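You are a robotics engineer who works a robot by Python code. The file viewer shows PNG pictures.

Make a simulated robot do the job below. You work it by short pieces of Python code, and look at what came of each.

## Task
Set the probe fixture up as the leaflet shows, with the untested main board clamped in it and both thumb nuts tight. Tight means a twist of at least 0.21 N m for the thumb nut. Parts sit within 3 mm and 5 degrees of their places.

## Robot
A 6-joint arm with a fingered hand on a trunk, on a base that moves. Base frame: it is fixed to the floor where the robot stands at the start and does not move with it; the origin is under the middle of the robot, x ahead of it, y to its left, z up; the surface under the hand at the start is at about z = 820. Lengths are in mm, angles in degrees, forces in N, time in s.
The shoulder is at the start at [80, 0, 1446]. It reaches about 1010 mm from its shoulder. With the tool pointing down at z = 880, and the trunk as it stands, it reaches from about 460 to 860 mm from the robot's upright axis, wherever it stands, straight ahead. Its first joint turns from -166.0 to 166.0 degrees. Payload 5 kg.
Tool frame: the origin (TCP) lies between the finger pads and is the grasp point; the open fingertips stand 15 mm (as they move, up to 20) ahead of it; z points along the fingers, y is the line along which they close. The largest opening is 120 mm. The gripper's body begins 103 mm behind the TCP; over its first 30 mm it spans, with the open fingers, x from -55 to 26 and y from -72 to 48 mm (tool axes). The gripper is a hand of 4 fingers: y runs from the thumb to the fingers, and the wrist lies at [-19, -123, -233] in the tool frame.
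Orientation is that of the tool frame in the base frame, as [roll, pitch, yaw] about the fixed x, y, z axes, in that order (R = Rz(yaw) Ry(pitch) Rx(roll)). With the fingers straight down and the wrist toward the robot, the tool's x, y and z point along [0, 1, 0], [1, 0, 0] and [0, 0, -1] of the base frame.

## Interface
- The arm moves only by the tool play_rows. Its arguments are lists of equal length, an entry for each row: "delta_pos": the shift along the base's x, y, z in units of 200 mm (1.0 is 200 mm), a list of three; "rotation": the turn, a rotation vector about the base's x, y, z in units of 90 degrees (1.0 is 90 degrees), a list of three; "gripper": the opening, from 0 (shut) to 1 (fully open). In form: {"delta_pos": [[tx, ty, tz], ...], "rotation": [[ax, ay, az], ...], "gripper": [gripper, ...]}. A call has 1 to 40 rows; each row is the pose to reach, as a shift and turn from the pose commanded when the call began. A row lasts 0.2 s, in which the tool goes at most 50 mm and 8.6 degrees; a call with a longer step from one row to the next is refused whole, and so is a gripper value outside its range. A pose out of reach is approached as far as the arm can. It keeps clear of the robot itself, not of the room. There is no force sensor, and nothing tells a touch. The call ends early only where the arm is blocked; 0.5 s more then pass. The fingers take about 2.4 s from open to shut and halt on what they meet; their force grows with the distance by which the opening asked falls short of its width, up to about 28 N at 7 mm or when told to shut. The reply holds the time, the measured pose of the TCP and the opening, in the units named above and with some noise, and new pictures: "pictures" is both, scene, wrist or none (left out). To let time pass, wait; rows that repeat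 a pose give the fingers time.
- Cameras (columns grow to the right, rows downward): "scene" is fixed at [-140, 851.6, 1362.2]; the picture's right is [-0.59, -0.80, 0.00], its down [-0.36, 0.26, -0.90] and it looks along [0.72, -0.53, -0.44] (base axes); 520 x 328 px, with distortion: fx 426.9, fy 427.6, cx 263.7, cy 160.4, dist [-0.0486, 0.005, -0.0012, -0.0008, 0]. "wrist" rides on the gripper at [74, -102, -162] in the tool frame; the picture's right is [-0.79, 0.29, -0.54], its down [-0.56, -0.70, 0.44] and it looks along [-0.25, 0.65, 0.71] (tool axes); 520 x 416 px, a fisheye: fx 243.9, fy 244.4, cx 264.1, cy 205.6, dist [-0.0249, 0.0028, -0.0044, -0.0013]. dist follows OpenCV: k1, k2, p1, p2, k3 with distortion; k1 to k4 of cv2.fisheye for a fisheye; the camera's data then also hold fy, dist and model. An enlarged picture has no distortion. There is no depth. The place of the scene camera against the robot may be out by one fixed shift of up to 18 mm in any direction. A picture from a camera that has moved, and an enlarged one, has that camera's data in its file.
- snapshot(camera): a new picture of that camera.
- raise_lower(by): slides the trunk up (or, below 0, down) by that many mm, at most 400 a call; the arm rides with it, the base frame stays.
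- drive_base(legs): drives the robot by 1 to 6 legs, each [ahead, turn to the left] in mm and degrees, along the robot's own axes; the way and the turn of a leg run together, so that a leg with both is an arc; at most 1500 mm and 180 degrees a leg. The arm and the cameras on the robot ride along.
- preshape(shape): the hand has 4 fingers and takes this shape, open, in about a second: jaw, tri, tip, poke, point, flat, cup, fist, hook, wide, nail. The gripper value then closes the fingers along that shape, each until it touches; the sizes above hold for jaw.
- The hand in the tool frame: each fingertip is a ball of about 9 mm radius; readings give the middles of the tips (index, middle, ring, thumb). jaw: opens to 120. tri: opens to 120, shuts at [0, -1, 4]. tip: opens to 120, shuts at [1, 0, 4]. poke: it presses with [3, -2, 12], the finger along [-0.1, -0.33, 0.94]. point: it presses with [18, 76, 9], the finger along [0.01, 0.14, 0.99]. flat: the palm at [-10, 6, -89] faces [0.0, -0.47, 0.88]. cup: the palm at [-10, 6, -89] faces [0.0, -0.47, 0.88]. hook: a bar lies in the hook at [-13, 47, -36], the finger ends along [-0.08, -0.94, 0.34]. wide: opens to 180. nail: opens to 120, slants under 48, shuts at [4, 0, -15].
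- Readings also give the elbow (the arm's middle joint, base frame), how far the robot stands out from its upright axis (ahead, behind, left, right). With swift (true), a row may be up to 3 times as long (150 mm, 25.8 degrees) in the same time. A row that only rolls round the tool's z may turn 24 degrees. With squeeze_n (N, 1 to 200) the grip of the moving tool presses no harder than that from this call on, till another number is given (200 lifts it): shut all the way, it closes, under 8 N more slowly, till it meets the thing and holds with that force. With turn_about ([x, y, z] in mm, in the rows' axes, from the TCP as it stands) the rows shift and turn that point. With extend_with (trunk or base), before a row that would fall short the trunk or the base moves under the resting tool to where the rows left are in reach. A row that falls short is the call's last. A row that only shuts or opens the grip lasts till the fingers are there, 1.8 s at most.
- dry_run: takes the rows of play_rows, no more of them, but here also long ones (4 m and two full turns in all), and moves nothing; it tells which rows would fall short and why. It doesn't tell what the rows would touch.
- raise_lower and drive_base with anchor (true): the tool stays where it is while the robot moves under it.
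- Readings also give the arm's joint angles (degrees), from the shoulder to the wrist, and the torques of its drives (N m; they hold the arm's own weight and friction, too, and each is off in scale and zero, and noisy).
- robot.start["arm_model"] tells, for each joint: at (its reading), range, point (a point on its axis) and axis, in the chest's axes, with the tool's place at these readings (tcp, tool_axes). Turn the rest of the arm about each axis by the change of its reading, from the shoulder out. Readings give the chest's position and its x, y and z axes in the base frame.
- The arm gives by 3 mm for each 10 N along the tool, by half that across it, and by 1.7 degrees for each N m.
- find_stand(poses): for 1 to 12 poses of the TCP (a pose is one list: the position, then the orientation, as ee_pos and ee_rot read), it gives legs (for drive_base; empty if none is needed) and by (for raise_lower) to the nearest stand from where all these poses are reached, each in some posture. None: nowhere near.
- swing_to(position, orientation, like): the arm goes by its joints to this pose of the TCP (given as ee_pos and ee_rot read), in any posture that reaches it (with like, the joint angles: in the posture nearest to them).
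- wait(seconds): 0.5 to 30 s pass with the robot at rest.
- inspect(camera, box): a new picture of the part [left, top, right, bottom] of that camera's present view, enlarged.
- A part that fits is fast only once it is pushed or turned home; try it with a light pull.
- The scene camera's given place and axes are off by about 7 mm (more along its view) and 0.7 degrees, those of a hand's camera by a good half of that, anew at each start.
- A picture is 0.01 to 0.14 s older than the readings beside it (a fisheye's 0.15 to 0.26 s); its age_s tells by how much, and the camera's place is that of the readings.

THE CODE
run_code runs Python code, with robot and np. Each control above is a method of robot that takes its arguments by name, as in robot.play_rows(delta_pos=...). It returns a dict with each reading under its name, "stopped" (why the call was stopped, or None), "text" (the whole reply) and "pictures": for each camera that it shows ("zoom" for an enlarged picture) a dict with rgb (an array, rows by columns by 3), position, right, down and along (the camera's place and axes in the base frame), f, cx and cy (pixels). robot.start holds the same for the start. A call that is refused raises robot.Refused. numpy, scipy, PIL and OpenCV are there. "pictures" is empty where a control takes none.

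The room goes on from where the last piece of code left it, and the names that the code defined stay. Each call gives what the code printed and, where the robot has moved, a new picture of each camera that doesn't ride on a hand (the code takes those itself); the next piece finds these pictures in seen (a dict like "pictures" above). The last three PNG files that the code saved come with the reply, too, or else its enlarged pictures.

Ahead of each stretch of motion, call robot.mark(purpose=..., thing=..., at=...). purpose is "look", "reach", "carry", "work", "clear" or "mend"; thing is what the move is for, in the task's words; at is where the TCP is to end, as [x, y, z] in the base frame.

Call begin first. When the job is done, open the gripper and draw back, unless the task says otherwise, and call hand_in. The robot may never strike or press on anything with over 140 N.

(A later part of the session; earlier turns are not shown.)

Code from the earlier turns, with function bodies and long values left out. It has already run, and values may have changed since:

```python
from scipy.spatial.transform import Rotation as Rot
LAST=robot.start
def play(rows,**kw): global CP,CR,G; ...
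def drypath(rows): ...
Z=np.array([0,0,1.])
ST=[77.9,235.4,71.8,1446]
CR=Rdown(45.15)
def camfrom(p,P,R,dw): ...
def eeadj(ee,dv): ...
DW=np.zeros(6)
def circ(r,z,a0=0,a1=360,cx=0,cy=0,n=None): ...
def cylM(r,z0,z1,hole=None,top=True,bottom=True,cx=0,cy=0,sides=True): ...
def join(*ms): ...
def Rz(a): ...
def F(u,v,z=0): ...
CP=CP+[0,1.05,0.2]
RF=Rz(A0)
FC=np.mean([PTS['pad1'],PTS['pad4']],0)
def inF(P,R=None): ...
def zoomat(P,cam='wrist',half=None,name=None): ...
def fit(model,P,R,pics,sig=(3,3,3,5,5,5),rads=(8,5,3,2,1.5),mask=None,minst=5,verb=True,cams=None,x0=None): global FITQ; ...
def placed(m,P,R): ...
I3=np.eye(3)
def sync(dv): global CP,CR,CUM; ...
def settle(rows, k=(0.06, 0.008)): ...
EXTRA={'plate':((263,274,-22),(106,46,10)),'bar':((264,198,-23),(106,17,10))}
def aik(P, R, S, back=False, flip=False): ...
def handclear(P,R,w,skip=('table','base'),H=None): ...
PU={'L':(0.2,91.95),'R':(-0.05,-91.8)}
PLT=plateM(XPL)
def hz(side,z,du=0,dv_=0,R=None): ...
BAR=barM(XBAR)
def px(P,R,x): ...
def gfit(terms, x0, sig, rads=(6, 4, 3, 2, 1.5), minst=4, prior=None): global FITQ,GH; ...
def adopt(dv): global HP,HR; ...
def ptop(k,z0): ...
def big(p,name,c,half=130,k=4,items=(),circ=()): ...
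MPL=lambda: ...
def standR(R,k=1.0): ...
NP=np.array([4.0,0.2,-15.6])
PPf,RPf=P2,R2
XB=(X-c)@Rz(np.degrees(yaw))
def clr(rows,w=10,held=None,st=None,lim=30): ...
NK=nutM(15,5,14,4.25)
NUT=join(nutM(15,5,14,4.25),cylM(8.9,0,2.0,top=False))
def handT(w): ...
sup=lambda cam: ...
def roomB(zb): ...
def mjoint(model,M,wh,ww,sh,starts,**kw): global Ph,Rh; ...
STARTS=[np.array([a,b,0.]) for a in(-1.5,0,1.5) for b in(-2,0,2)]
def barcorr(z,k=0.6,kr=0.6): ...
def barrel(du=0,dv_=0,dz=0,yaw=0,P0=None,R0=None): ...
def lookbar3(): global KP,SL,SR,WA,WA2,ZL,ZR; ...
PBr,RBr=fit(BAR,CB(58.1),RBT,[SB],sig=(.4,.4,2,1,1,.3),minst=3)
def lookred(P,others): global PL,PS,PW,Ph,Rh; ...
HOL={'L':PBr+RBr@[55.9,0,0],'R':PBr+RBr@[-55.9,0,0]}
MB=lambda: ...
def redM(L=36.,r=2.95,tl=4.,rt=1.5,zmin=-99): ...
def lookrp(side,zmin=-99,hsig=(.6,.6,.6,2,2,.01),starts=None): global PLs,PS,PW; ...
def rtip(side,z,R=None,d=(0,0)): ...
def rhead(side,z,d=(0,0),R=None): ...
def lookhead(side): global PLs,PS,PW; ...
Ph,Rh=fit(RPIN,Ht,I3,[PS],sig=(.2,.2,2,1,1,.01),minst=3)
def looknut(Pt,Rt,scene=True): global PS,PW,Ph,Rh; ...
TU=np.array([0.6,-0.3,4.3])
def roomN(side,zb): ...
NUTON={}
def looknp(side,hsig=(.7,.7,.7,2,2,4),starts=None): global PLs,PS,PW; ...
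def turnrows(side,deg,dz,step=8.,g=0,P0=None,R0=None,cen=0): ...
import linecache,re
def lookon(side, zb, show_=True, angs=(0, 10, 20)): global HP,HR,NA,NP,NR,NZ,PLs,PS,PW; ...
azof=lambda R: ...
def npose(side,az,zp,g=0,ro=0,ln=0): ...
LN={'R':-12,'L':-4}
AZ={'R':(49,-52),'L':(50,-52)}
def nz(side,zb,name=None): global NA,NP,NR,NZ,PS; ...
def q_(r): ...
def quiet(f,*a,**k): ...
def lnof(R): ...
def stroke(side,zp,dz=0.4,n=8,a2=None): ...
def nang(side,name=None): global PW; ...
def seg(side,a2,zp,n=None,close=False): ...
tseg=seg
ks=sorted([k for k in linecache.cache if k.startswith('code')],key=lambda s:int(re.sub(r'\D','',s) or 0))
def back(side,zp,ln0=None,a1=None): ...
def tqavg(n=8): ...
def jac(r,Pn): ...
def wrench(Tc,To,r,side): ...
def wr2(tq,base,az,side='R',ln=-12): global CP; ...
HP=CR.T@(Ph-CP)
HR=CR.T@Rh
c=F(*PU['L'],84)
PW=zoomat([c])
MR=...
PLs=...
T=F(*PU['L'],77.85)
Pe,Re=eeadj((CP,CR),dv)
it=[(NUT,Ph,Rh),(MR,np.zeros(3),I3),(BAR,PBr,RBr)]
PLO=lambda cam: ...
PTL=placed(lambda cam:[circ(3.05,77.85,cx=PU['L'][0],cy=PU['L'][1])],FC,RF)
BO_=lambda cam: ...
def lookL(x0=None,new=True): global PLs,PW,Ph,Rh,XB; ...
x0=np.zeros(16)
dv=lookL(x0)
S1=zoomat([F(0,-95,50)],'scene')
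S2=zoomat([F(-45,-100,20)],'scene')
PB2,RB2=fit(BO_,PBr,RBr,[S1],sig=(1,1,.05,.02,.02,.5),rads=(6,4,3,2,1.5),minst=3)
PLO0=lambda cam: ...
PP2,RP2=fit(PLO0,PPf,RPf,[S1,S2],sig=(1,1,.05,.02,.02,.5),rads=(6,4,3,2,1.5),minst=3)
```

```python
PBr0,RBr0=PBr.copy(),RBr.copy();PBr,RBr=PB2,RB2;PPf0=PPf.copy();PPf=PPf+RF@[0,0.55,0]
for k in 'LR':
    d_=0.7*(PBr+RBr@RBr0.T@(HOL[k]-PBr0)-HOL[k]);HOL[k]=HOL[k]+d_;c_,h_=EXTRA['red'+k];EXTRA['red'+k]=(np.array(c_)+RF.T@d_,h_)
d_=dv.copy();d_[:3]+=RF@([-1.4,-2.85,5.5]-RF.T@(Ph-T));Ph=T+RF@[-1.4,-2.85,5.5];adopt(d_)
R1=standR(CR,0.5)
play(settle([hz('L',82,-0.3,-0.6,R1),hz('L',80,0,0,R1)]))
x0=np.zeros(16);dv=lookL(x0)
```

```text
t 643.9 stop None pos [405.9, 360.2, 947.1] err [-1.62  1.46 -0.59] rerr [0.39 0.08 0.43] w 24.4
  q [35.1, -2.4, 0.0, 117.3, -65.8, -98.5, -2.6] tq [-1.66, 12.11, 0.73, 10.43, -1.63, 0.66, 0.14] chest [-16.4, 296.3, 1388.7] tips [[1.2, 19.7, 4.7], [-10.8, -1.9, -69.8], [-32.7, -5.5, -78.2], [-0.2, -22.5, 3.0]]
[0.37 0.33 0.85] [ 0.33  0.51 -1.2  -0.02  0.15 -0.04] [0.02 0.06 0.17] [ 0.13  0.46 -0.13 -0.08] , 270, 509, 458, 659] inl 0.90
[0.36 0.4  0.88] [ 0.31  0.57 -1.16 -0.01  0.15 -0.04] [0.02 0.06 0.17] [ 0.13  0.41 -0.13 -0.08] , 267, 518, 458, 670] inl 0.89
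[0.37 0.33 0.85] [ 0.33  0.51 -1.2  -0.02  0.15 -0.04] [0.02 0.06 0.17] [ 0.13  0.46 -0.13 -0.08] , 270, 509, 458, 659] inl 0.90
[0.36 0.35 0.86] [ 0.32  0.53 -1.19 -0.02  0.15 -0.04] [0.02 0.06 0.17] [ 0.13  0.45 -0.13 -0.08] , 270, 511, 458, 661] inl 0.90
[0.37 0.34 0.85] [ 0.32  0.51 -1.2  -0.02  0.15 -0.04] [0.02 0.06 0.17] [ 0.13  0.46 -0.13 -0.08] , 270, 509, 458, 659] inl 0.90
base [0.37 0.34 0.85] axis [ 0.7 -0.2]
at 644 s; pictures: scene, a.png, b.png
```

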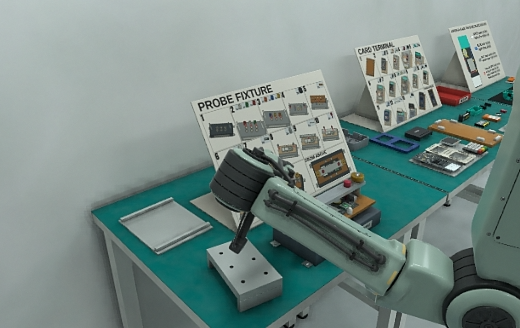

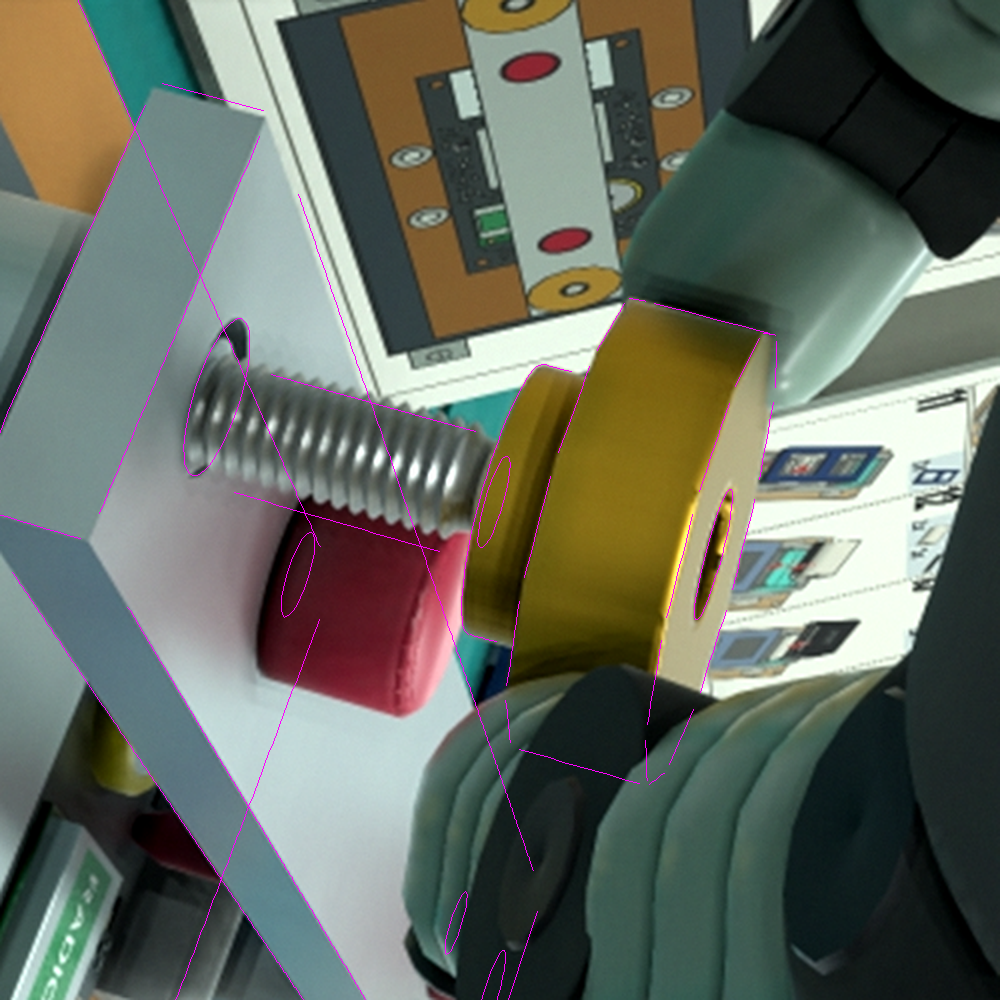

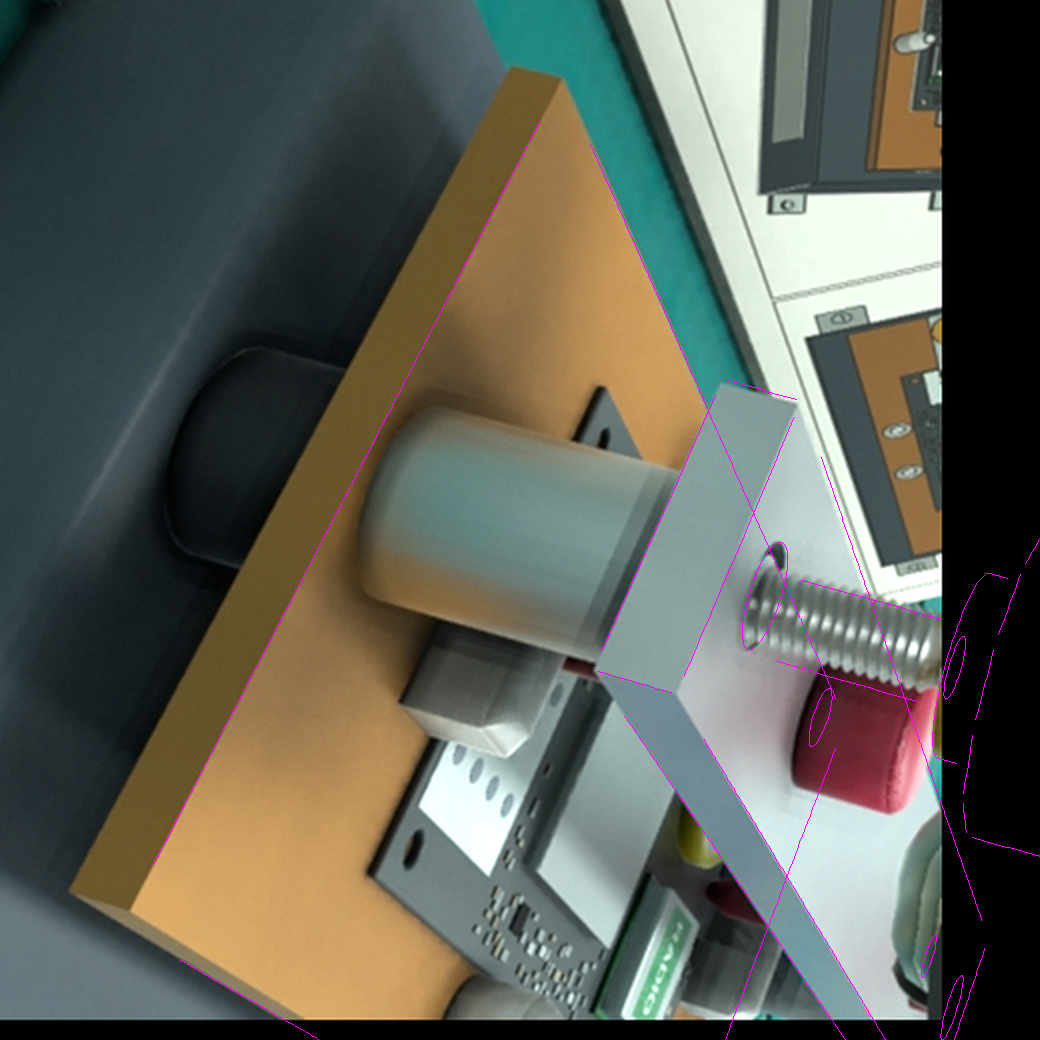

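```python
adopt(dv)
play(settle([(CP+RF@[0.1,0,-2.0],CR,0),(CP+RF@[0.15,0,-4.0],CR,0),(CP+RF@[0.15,0,-6.0],CR,0)]))
PTL=lambda cam:[circ(0.01,0)+F(0,0,-500)]
dv=lookL(np.zeros(16));print(XB[6:12].round(2))
```

```text
t 645.0 stop None pos [406.0, 360.2, 941.6] err [-1.99  0.93  1.11] rerr [ 0.4  -0.07  0.36] w 24.4
  q [35.3, -2.6, 0.0, 116.4, -65.6, -97.9, -1.7] tq [-1.58, 11.76, 0.72, 9.89, -1.66, 0.75, 0.25] chest [-16.3, 296.3, 1388.7] tips [[1.2, 19.7, 4.7], [-10.8, -1.9, -69.8], [-32.7, -5.5, -78.2], [-0.2, -22.5, 3.0]]
[ 1.26 -0.43 -5.03] [ 0.86 -0.75  0.1   0.11 -0.02 -0.03] [-0.01 -0.05 -0.04] [ 0.07  0.52 -0.17 -0.07] , 264, 523, 519, 627] inl 0.93
[ 1.26 -0.43 -5.03] [ 0.86 -0.75  0.1   0.11 -0.02 -0.03] [-0.01 -0.05 -0.04] [ 0.07  0.52 -0.17 -0.07] , 264, 523, 519, 628] inl 0.93
[ 1.26 -0.43 -5.03] [ 0.86 -0.75  0.1   0.11 -0.02 -0.03] [-0.01 -0.05 -0.04] [ 0.07  0.52 -0.17 -0.07] , 264, 523, 519, 627] inl 0.93
[ 1.26 -0.43 -5.03] [ 0.86 -0.75  0.1   0.11 -0.02 -0.03] [-0.01 -0.05 -0.04] [ 0.07  0.52 -0.17 -0.07] , 264, 523, 519, 627] inl 0.93
[ 1.26 -0.43 -5.03] [ 0.86 -0.75  0.1   0.11 -0.02 -0.03] [-0.01 -0.05 -0.04] [ 0.07  0.52 -0.17 -0.07] , 264, 523, 519, 627] inl 0.93
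base [ 1.26 -0.43 -5.03] axis [ 0.7 -0.4]
[-0.01 -0.05 -0.04 -0.02  0.03 -0.08]
at 645 s; pictures: scene, a.png, b.png
```

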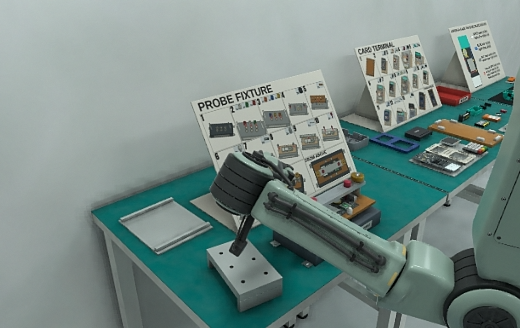

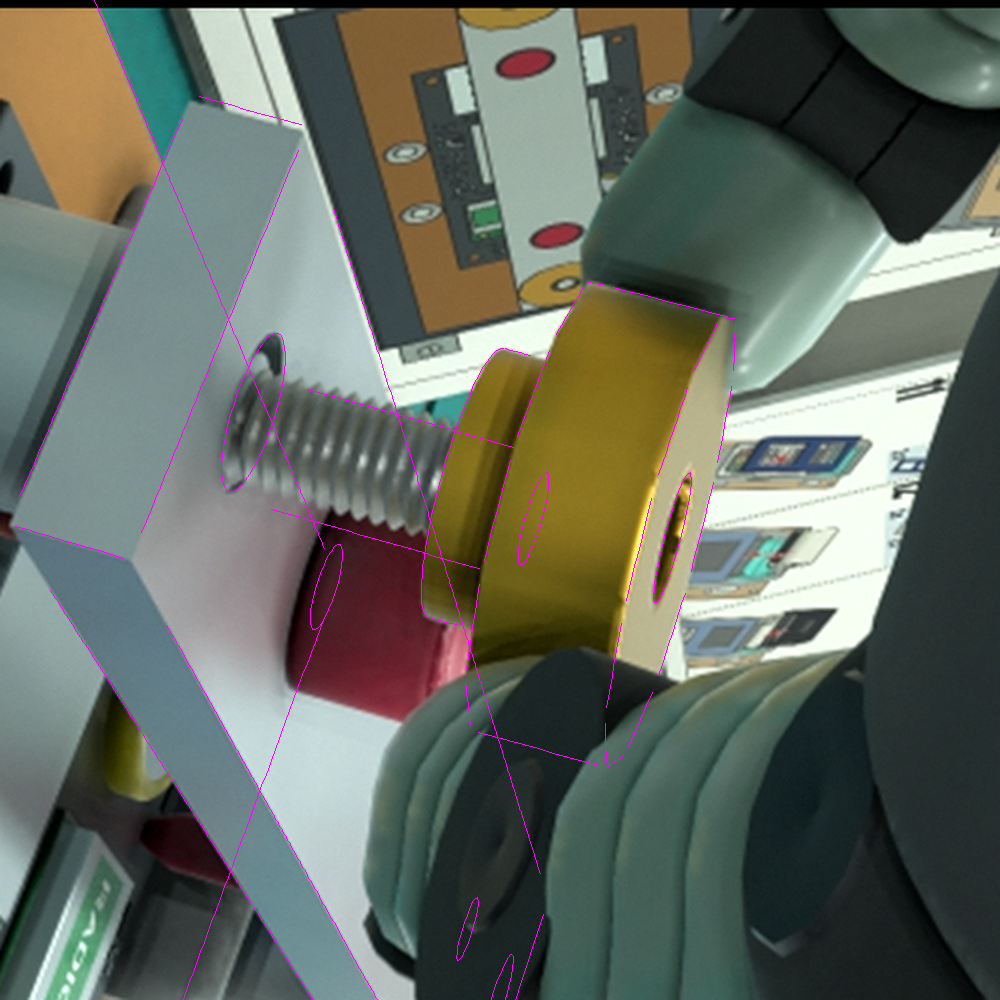

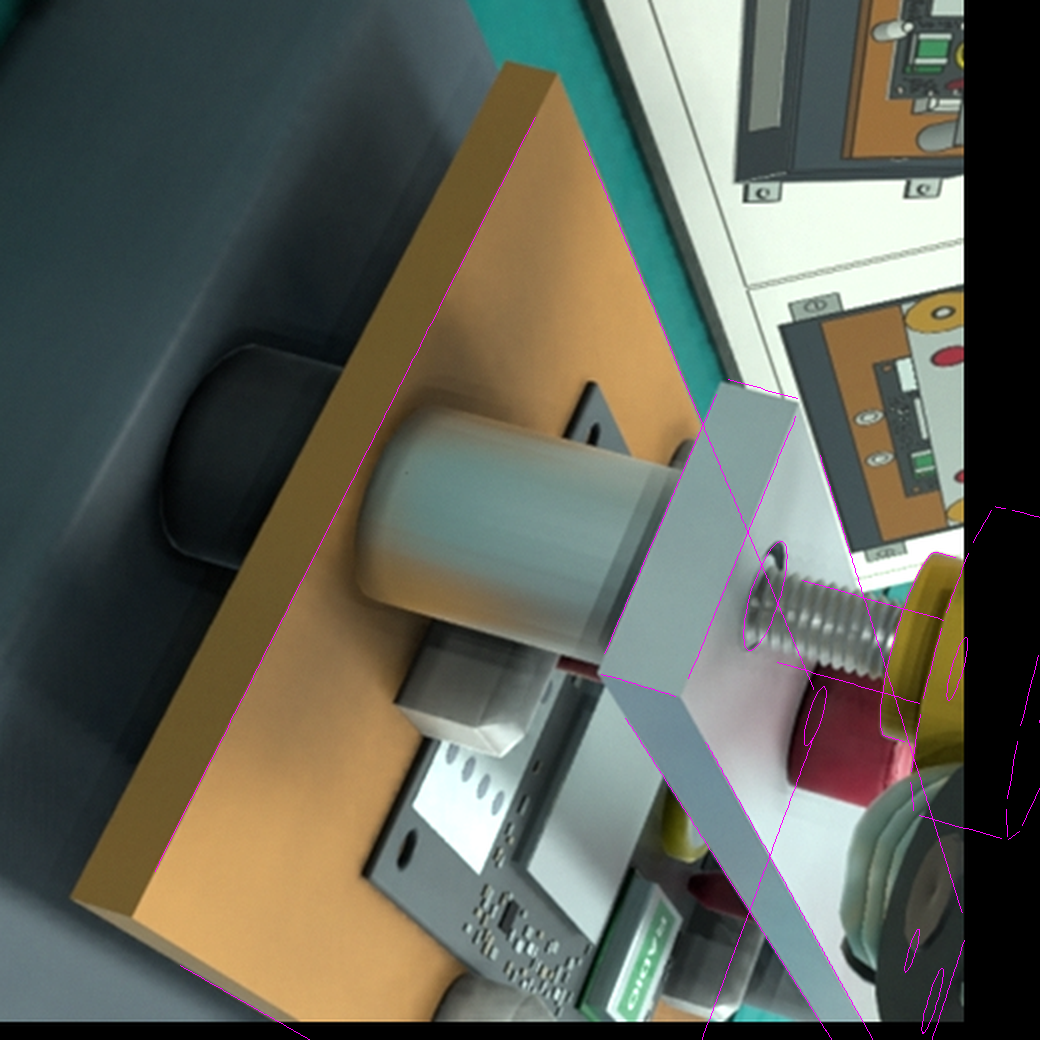

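```python
Pd=CP-8.8*Z;Pc=Pd+CR@TU;print(inF(Pc),azof(CR))
sync(dv*[1,1,1,1,1,1]);Pd=CP+RF@[-0.3,0.1,-8.8];NUTON['L']=True
LN['L']=-4;AZ['L']=(48,-51)
sw=[]
for x in np.linspace(0,1,12)[1:]:
    y=0.5*x+0.5*(1-np.cos(np.pi*x))/2
    sw.append(npose('L',azof(CR)+(48-azof(CR))*y**1.5,75+1.5*np.sin(np.pi*y)-0.8*y,(38-2*y)/120,ln=-57+53*(1-(1-y)**1.3)))
rows=[(CP+(Pd-CP)*0.5,CR,0),(Pd+0.6*Z,CR,0),(Pd,CR,0),(Pd,CR,38/120)]+sw
print([round(np.degrees(Rot.from_matrix(b[1]@a[1].T).magnitude()),1) for a,b in zip(rows,rows[1:])],(RF.T@(sw[0][0]-Pd)).round(1))
o=clr(rows,w=25,lim=25);t=drypath(rows);print(t);assert 'every row' in t
```

```text
uvz [ 1.24 91.79 74.1 ] -12.504007115139032
[np.float64(0.0), np.float64(0.0), np.float64(0.0), np.float64(4.6), np.float64(5.4), np.float64(6.9), np.float64(8.3), np.float64(9.3), np.float64(9.9), np.float64(10.0), np.float64(9.5), np.float64(8.5), np.float64(7.0), np.float64(5.1)] [-1.6  0.7  1.3]
{'postL': (4.7, 0, 15), 'slvL': (16.9, 3, 15), 'barF': (6.5, 14, 15), 'redL': (4.4, 14, 15)}
every row is in reach
at 645 s; pictures: scene
```

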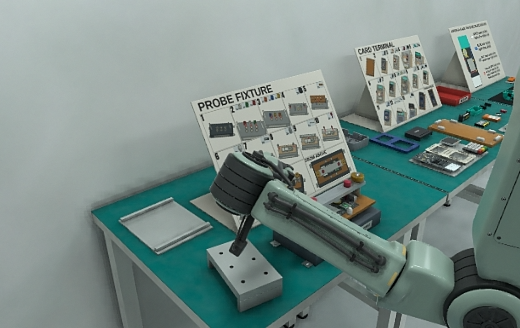

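```python
sync(np.r_[RF@[-0.8,0.3,0],0,0,0]);Pd=CP+RF@[-0.2,0.1,-8.8];sw=[];a0=azof(CR)
for x in np.linspace(0,1,15)[1:]:
    y=0.5*x+0.5*(1-np.cos(np.pi*x))/2
    sw.append(npose('L',a0+(48-a0)*y**1.5,74.6+1.5*np.sin(np.pi*y)-0.4*y,(38-2*y)/120,ln=-57+53*(1-(1-y)**1.3)))
robot.mark(purpose='carry',thing='second thumb nut',at=[float(x) for x in Pd])
play([(CP+(Pd-CP)*0.5,CR,0),(Pd+0.6*Z,CR,0),(Pd,CR,0),(Pd,CR,38/120)])
robot.mark(purpose='work',thing='second thumb nut: screw it down the left post',at=[float(x) for x in sw[-1][0]])
play(settle(sw,k=(0.2,0.03)))
dv=lookon('L',63)
```

```text
t 647.1 stop None pos [404.6, 359.8, 932.5] err [-3.22  0.99  0.71] rerr [ 0.29 -0.05  0.49] w 38.3
  q [35.3, -3.0, 0.0, 115.4, -65.4, -97.3, -0.3] tq [-1.93, 11.87, 0.53, 9.94, -1.63, 0.53, 0.19] chest [-16.5, 296.3, 1388.7] tips [[0.6, 27.7, 5.7], [-11.2, -4.5, -58.6], [-33.0, -7.2, -65.8], [0.9, -30.3, 2.9]]
t 650.5 stop None pos [404.9, 357.7, 935.6] err [-1.78  1.58  2.28] rerr [0.64 0.03 0.09] w 36.5
  q [88.1, 2.0, 0.0, 126.9, 37.1, -109.1, -56.0] tq [-2.2, 13.5, 0.92, 9.1, 0.98, 0.55, 0.21] chest [-16.5, 296.3, 1388.7] tips [[0.6, 27.7, 5.7], [-12.3, -3.8, -55.2], [-32.6, -8.5, -65.2], [-0.6, -28.2, 3.0]]
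scene: uvz [ 0.05  0.04 63.  ] ang 2.2 axis [ 0.1 -0.1]
[(6866, [-0.3, 2.1, 0.4]), (6821, [-0.2, 2.1, 0.3]), (6033, [-0.3, 0.1, 0.7]), (5800, [-0.6, -1.4, 1.5]), (5631, [1.5, 0.9, -2.2])]
tool [-0.27  2.11  0.39 -0.01  0.03 -0.49] seen uvz [-0.02 92.28 63.26] rot [-0.08  0.17  1.73]
both: uvz [-0.22  0.33 63.26] ang 1.7 axis [0.2 0.1] in hand [ 0.29 -1.73 15.68]
at 651 s; pictures: scene, a.png, b.png
```

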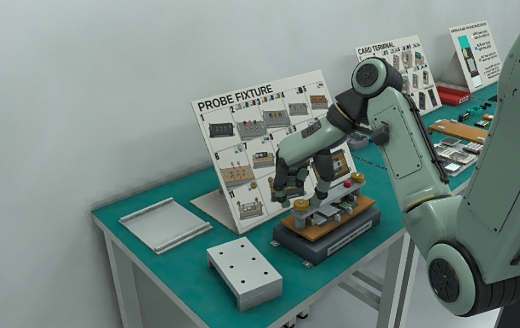

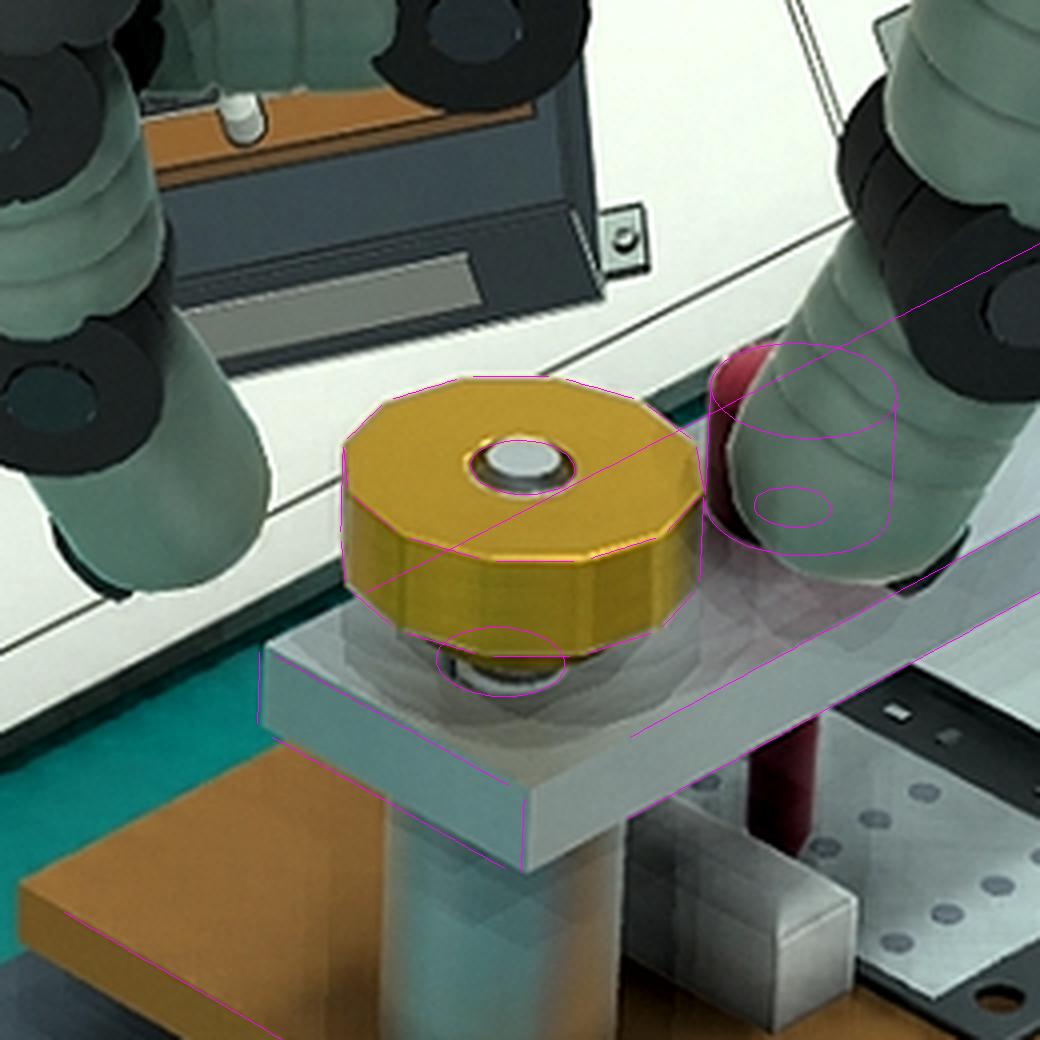

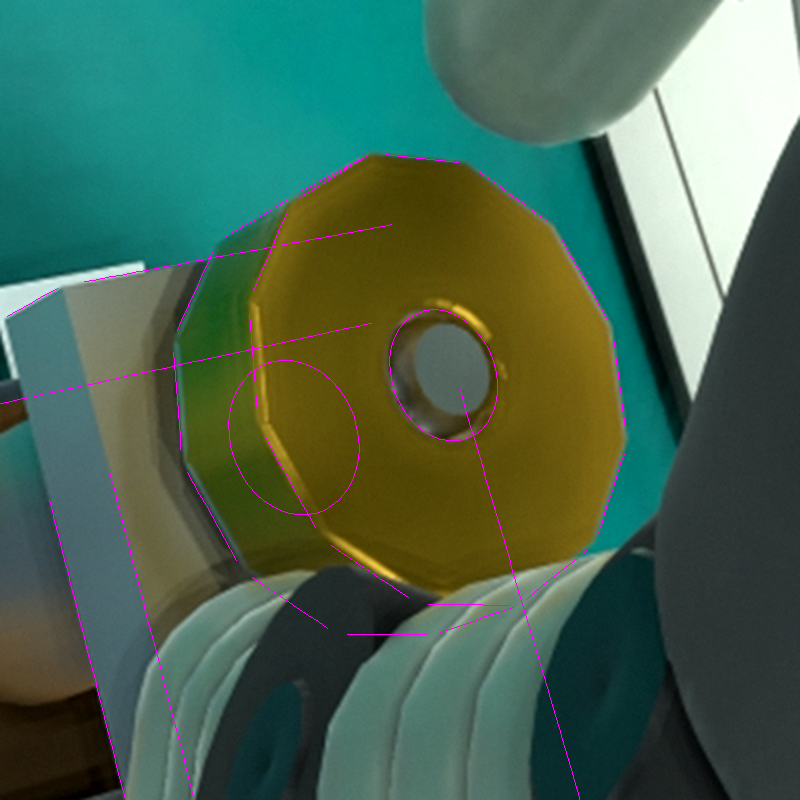

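```python
sync(dv*[0.7,0.7,0.7,0,0,0])
def stroke(side,zp,dz=0.35,n=8,a2=None):
    a0=azof(CR);a2=AZ[side][1] if a2 is None else a2;k=int(np.ceil((abs(a2-a0)-1.5)/8.5));ln=LN[side];xs=np.r_[1.5/abs(a2-a0),np.linspace(1.5/abs(a2-a0),1,k+1)[1:]]
    rows=[(CP,CR,0)]+[npose(side,a0+(a2-a0)*x,zp-dz*x,0,ln=ln) for x in xs]
    return quiet(play,rows,squeeze_n=n)
rows=[npose('L',a,74,0,ln=-4) for a in np.linspace(48,-51,13)];print(drypath(rows));clr(rows,w=35,lim=12);clr([npose('L',a,70,0,ln=-4) for a in np.linspace(48,-51,13)],w=35,lim=12)
play([npose('L',48,74.1,33/120,ln=-4)]);NZ=63.0
for k in range(3):
    zp=NZ+11.0;z0=NZ
    q_(stroke('L',zp));back('L',NZ+10.65);nz('L',NZ-0.33,'a.png' if k==2 else None)
    if z0-NZ<0.15: print('no progress');break
nang_=zoomat([NP+9*Z]);big(nang_,'b.png',NP+9*Z,200,2,[(NK,NP,NR)])
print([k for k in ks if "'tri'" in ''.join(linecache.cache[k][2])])
```

```text
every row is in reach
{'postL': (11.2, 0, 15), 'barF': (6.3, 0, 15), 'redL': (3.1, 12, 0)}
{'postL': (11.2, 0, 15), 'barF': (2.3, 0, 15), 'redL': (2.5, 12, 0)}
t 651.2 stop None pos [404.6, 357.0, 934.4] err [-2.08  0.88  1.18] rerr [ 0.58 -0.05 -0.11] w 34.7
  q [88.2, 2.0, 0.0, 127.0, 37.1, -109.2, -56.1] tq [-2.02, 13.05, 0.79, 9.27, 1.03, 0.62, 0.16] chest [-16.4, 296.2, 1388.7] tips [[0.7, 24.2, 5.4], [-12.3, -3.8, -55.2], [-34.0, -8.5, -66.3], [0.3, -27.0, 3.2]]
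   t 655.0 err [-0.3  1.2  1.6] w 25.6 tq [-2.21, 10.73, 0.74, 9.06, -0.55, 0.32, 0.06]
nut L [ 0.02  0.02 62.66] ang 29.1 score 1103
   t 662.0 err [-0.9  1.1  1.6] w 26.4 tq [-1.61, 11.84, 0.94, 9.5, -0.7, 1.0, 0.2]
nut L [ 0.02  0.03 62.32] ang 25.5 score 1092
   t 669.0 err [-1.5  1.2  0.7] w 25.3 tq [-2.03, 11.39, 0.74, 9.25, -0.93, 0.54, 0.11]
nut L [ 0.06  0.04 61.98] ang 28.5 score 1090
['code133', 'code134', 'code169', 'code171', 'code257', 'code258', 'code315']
at 672 s; pictures: scene, a.png, b.png
```

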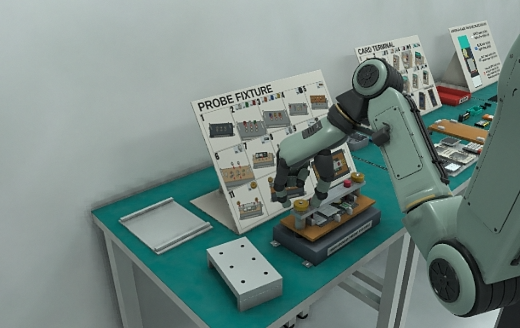

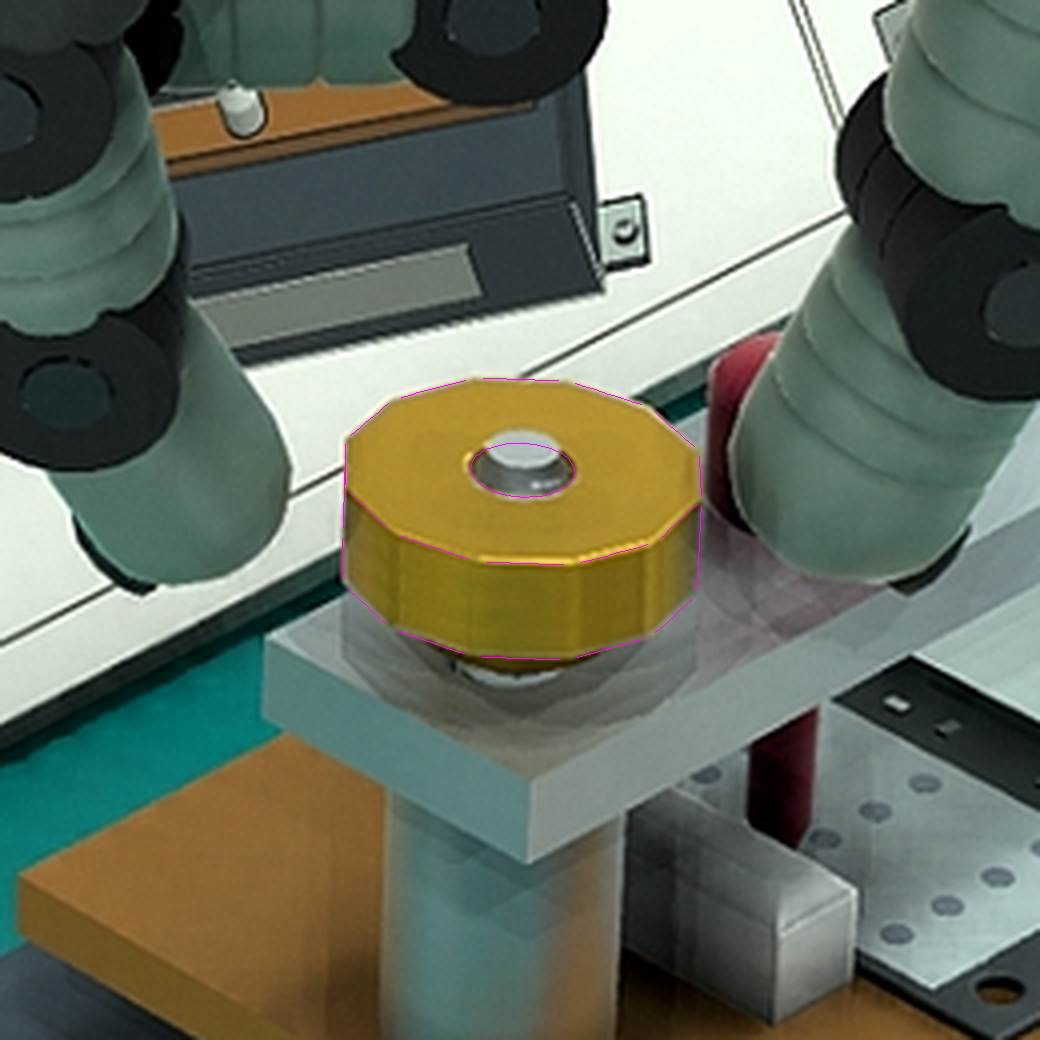

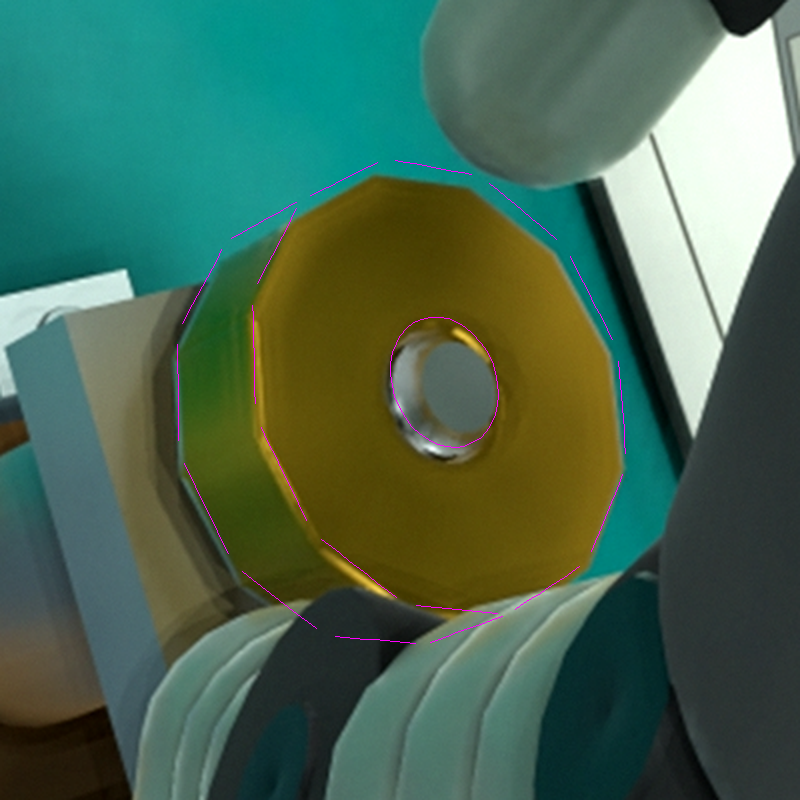

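```python
for k in range(11):
    zp=max(NZ+10.8,70.0);z0=NZ
    q_(stroke('L',zp,dz=0.35 if zp>70.4 else 0));back('L',max(NZ+10.45,70.0));nz('L',NZ-0.33,'a.png')
    if z0-NZ<0.18 or NZ<58.45: print('stop');break
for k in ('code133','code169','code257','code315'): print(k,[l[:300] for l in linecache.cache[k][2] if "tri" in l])
```

```text
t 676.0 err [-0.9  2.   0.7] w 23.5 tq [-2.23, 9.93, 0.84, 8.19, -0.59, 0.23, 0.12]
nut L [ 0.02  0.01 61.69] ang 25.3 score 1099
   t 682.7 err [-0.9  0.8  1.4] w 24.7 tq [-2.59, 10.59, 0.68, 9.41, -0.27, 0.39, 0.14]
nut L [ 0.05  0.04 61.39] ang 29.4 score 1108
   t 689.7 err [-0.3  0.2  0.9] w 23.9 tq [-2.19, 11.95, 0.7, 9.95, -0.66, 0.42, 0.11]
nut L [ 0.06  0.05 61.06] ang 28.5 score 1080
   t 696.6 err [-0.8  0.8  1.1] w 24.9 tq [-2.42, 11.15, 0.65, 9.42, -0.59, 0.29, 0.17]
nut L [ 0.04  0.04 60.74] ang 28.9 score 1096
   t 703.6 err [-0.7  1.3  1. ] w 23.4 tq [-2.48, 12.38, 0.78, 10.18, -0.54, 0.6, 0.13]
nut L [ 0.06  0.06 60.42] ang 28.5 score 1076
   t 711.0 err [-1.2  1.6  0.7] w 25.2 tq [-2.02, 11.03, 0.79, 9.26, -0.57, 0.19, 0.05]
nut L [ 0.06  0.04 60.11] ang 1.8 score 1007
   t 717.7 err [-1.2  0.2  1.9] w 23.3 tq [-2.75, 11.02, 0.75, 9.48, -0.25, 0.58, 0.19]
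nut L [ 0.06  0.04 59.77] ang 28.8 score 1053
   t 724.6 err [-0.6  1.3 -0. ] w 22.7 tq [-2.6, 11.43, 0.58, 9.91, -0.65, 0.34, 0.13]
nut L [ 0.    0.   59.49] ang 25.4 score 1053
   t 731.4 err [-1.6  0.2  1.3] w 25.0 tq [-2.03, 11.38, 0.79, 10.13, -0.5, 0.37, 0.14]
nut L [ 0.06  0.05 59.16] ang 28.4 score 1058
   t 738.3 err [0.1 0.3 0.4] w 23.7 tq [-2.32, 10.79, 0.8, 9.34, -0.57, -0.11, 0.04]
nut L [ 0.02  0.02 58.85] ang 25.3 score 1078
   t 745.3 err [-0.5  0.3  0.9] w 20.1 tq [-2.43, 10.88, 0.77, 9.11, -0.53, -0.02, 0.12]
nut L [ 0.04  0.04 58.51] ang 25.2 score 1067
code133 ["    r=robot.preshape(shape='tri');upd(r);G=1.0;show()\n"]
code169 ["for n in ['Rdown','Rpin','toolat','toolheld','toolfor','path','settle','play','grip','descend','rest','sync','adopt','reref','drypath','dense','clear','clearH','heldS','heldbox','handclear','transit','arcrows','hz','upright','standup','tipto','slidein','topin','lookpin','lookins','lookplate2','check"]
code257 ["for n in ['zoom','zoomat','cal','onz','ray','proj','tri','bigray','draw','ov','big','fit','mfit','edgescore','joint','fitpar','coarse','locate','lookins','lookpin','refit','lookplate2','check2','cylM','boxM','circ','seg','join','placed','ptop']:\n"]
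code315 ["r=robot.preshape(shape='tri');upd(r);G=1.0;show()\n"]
at 748 s; pictures: scene, a.png
```

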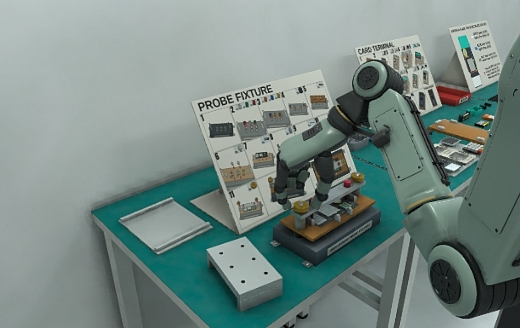

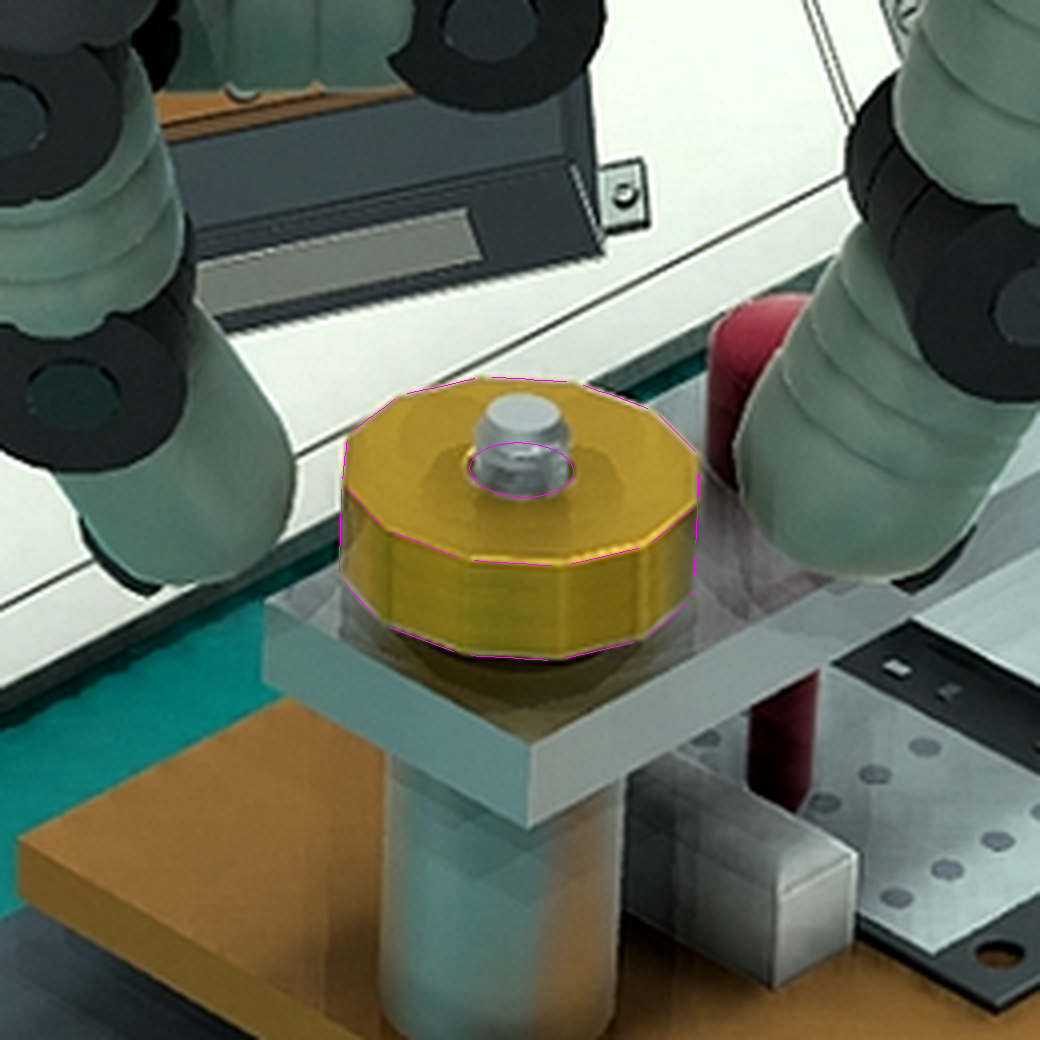

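```python
q_(stroke('L',69.9,dz=0.1,n=10));back('L',69.7);nz('L',58.2,'a.png');print(LAST['joint torques'])
robot.mark(purpose='work',thing='second thumb nut: tighten it',at=[float(x) for x in npose('L',-40,69.7,ln=-4)[0]])
a0=azof(CR);rows=[(CP,CR,0)]+settle([npose('L',a,69.7,0,ln=-4) for a in np.r_[a0-1,np.linspace(a0-1,-30,11)[1:]]],k=(0.2,0.03))
q_(quiet(play,rows,squeeze_n=18));nang('L','b.png')
```

```text
t 752.1 err [-0.7  0.4  0.5] w 26.3 tq [-2.48, 11.89, 0.75, 9.14, -0.59, 0.83, 0.19]
nut L [ 0.06  0.04 58.19] ang 28.6 score 1016
[-2.26, 13.47, 0.68, 9.5, 1.03, 0.58, 0.15]
   t 758.9 err [-0.5  0.1  0.3] w 22.4 tq [-1.63, 10.44, 0.79, 10.16, -0.35, 0.87, 0.19]
   az -30.0 nut ang 21.7 off [-0.2 -0.2  0.3] tips [2.7, 19.4, 5.2] [0.4, -21.2, 2.7]
at 759 s; pictures: scene, a.png, b.png
```

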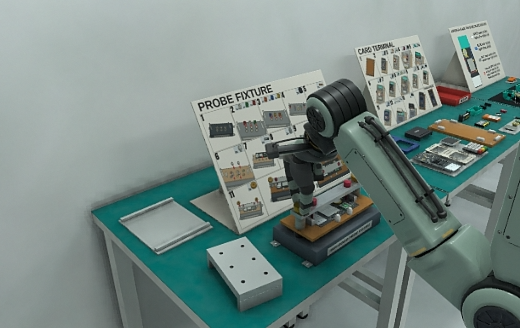

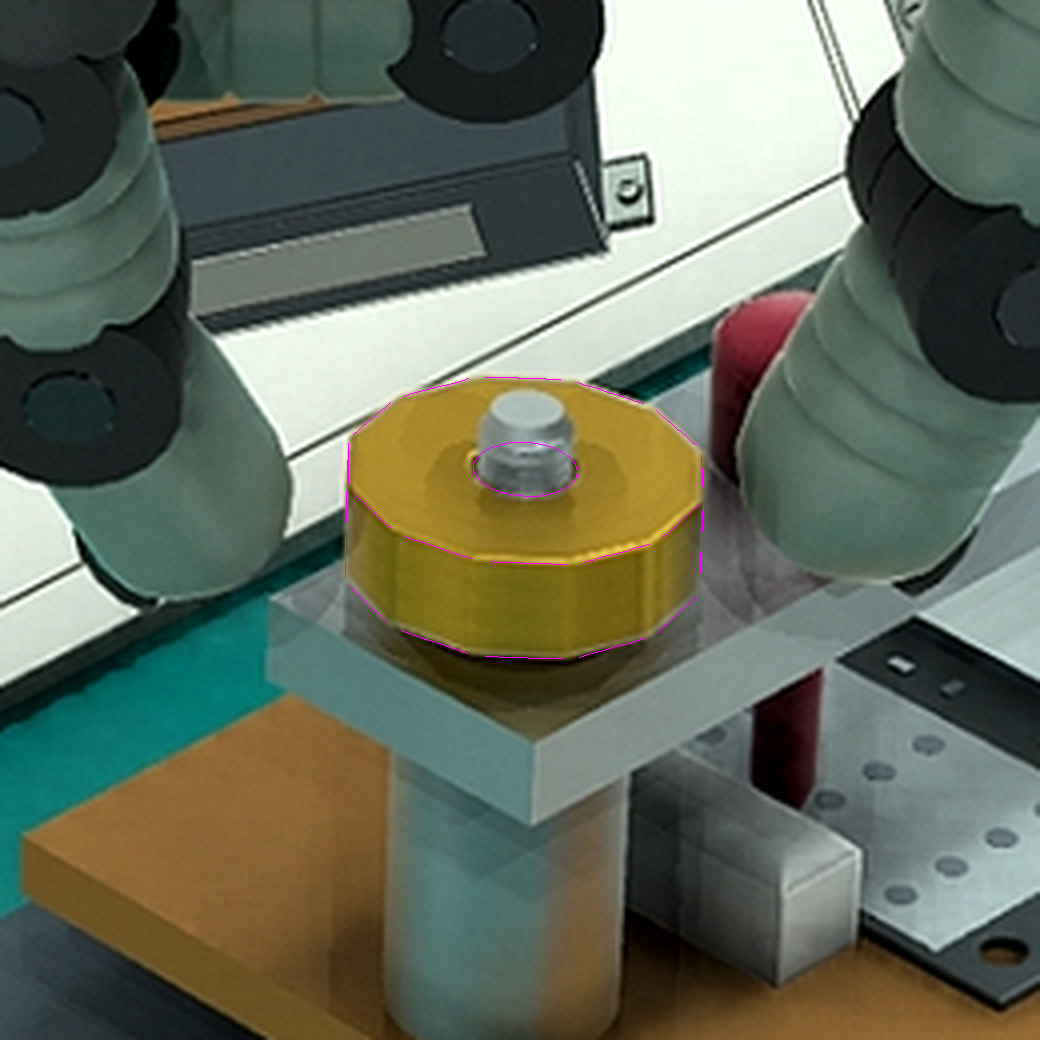

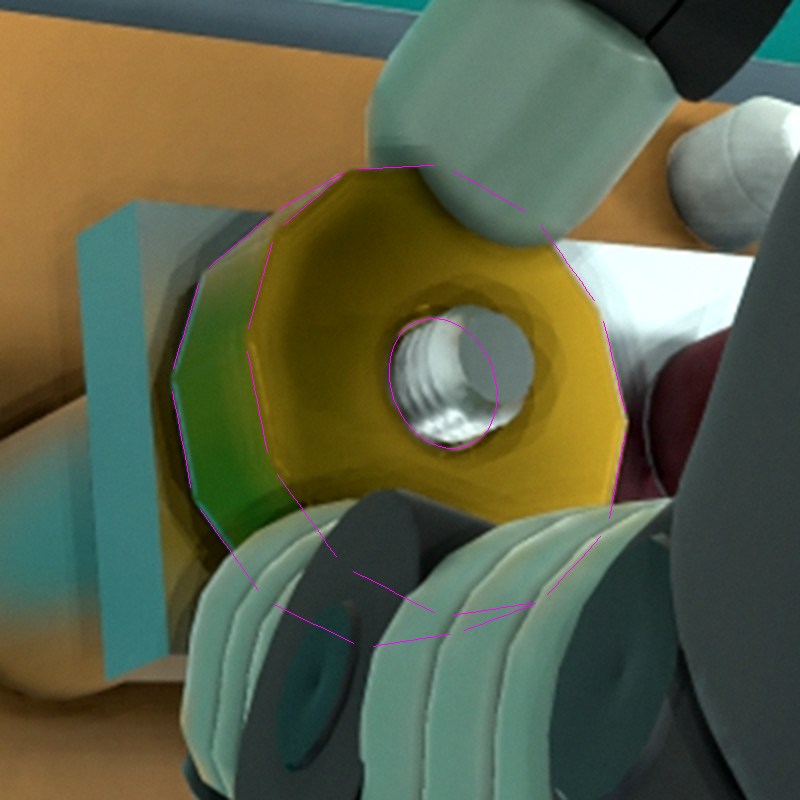

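```python
tseg('L',-50,69.8);nang('L','a.png');Tc,r=tqavg(4);quiet(play,[(CP,CR,34/120)]);To,r=tqavg(4);wrench(Tc,To,r,'L');nang('L')
```

```text
t 760.2 err [-1.1  1.5  1. ] w 22.3 tq [-2.19, 10.95, 0.74, 9.44, -0.81, 0.63, 0.19]
   az -50.0 nut ang 29.6 off [ 0.2 -0.   0.2] tips [2.7, 19.4, 5.2] [0.8, -20.5, 2.9]
   tq [-1.77 10.63  0.75  9.6  -0.67  0.4   0.16] sd [0.06 0.17 0.08 0.08 0.05 0.05 0.03]
   tq [-1.86 11.4   0.77  9.72 -0.8   0.83  0.15] sd [0.15 0.09 0.05 0.08 0.01 0.01 0.01]
   hand on nut: force [-1.4  0.6 -0.4] moment [ 0.02 -0.   -0.07] sd [0.48 0.43 0.75 0.08 0.08 0.05] res [ 0.17 -0.01  0.1   0.03 -0.    0.  ]
   az -50.0 nut ang 0.3 off [-0.   0.5  0.4] tips [1.0, 26.2, 5.3] [1.5, -27.4, 3.0]
at 766 s; pictures: scene, a.png
```

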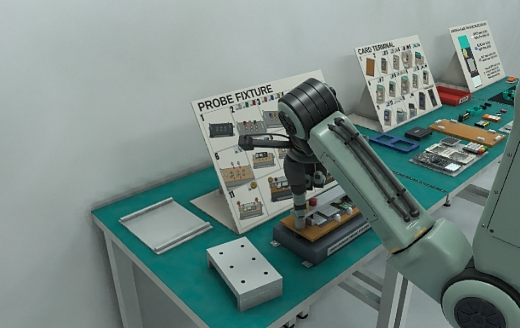

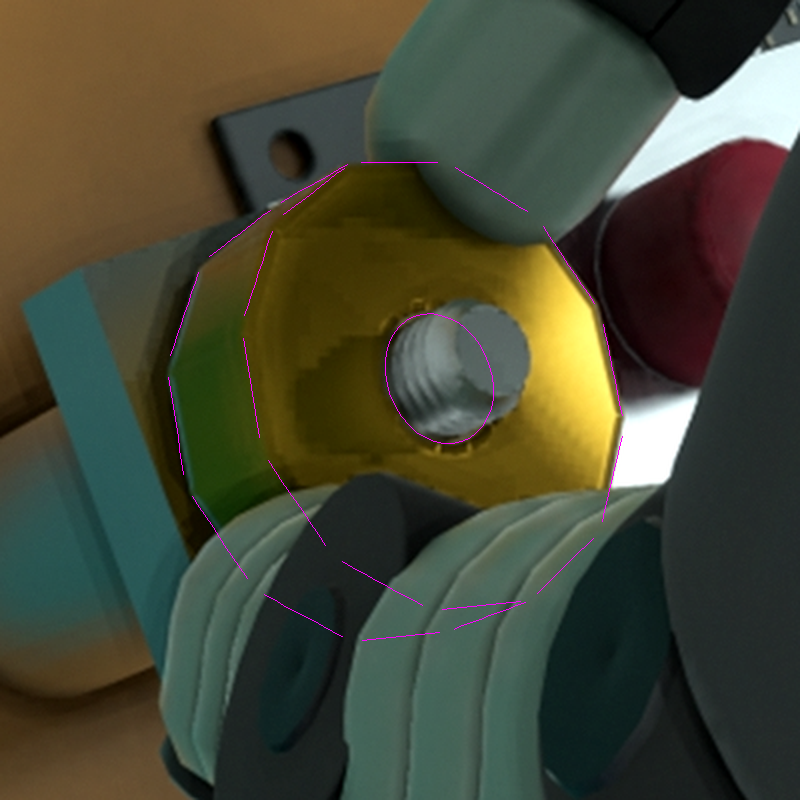

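```python
TU2=TU.copy();TU=np.array([-0.7,0.8,4.3]);hand=handT
for side,lns in (('L',(-4,0)),('R',(-12,-4,0))):
  for ln in lns:
    s=''
    for az in range(-54,55,6):
        P,R,_=npose(side,az,70,ln=ln);m=min(v for w in (24,34) for k,v in handclear(P,R,w).items() if k.startswith('red'));b=min(handclear(P,R,w)['barF'] for w in(24,34));Q=aik(P,R,[ST])[0][0]
        s+=' %d:%.0f/%.1f%s'%(az,m,b,'!' if abs(Q[5])>113 else '')
    print(side,ln,s)
P,R,_=npose('L',40,92,ln=-2);print({k:v for k,v in handclear(P,R,120).items() if v<40})
```

```text
L -4  -54:-7/3.1 -48:-6/2.6 -42:-4/2.2 -36:-1/2.2 -30:1/2.5 -24:3/2.8 -18:5/3.2 -12:8/3.5 -6:10/3.6 0:12/3.1 6:15/2.6 12:17/2.3 18:17/2.4 24:14/2.9 30:12/2.7 36:10/2.4 42:8/2.1 48:5/2.1 54:2/2.1
L 0  -54:-8/2.6 -48:-7/2.6 -42:-4/2.3 -36:-1/2.3 -30:1/2.5 -24:3/2.6 -18:5/2.6 -12:8/2.9 -6:10/3.3 0:12/3.8 6:15/3.3 12:17/3.0 18:17/3.1 24:14/3.1 30:12/2.8 36:10/2.4 42:8/2.2 48:5/2.1 54:2/2.1!
R -12  -54:1/1.8 -48:3/1.9 -42:6/2.0 -36:8/2.2 -30:10/2.5 -24:13/2.8 -18:15/2.9 -12:18/2.6 -6:16/2.2 0:14/1.7 6:12/1.2 12:9/0.7 18:7/0.4 24:4/0.4 30:2/0.4 36:-1/0.4 42:-3/0.4 48:-5/0.4 54:-7/0.4!
R -4  -54:1/2.1 -48:4/2.1 -42:6/2.1 -36:9/2.3 -30:11/2.6 -24:14/2.9 -18:16/3.3 -12:18/3.6 -6:16/3.5 0:14/3.0 6:12/2.5 12:9/2.1 18:7/1.9 24:4/1.9 30:2/1.9 36:0/1.9 42:-2/1.9! 48:-5/1.9! 54:-6/1.9!
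R 0  -54:1/2.1 -48:4/2.1 -42:7/2.1 -36:9/2.3 -30:11/2.6 -24:14/3.0 -18:16/3.2 -12:18/3.0 -6:16/3.2 0:14/3.7 6:12/3.2 12:9/2.9 18:7/2.6 24:4/2.6 30:2/2.6 36:0/2.5 42:-2/2.3! 48:-5/2.4! 54:-6/2.6!
{}
at 766 s; pictures: none, as the robot has not moved
```

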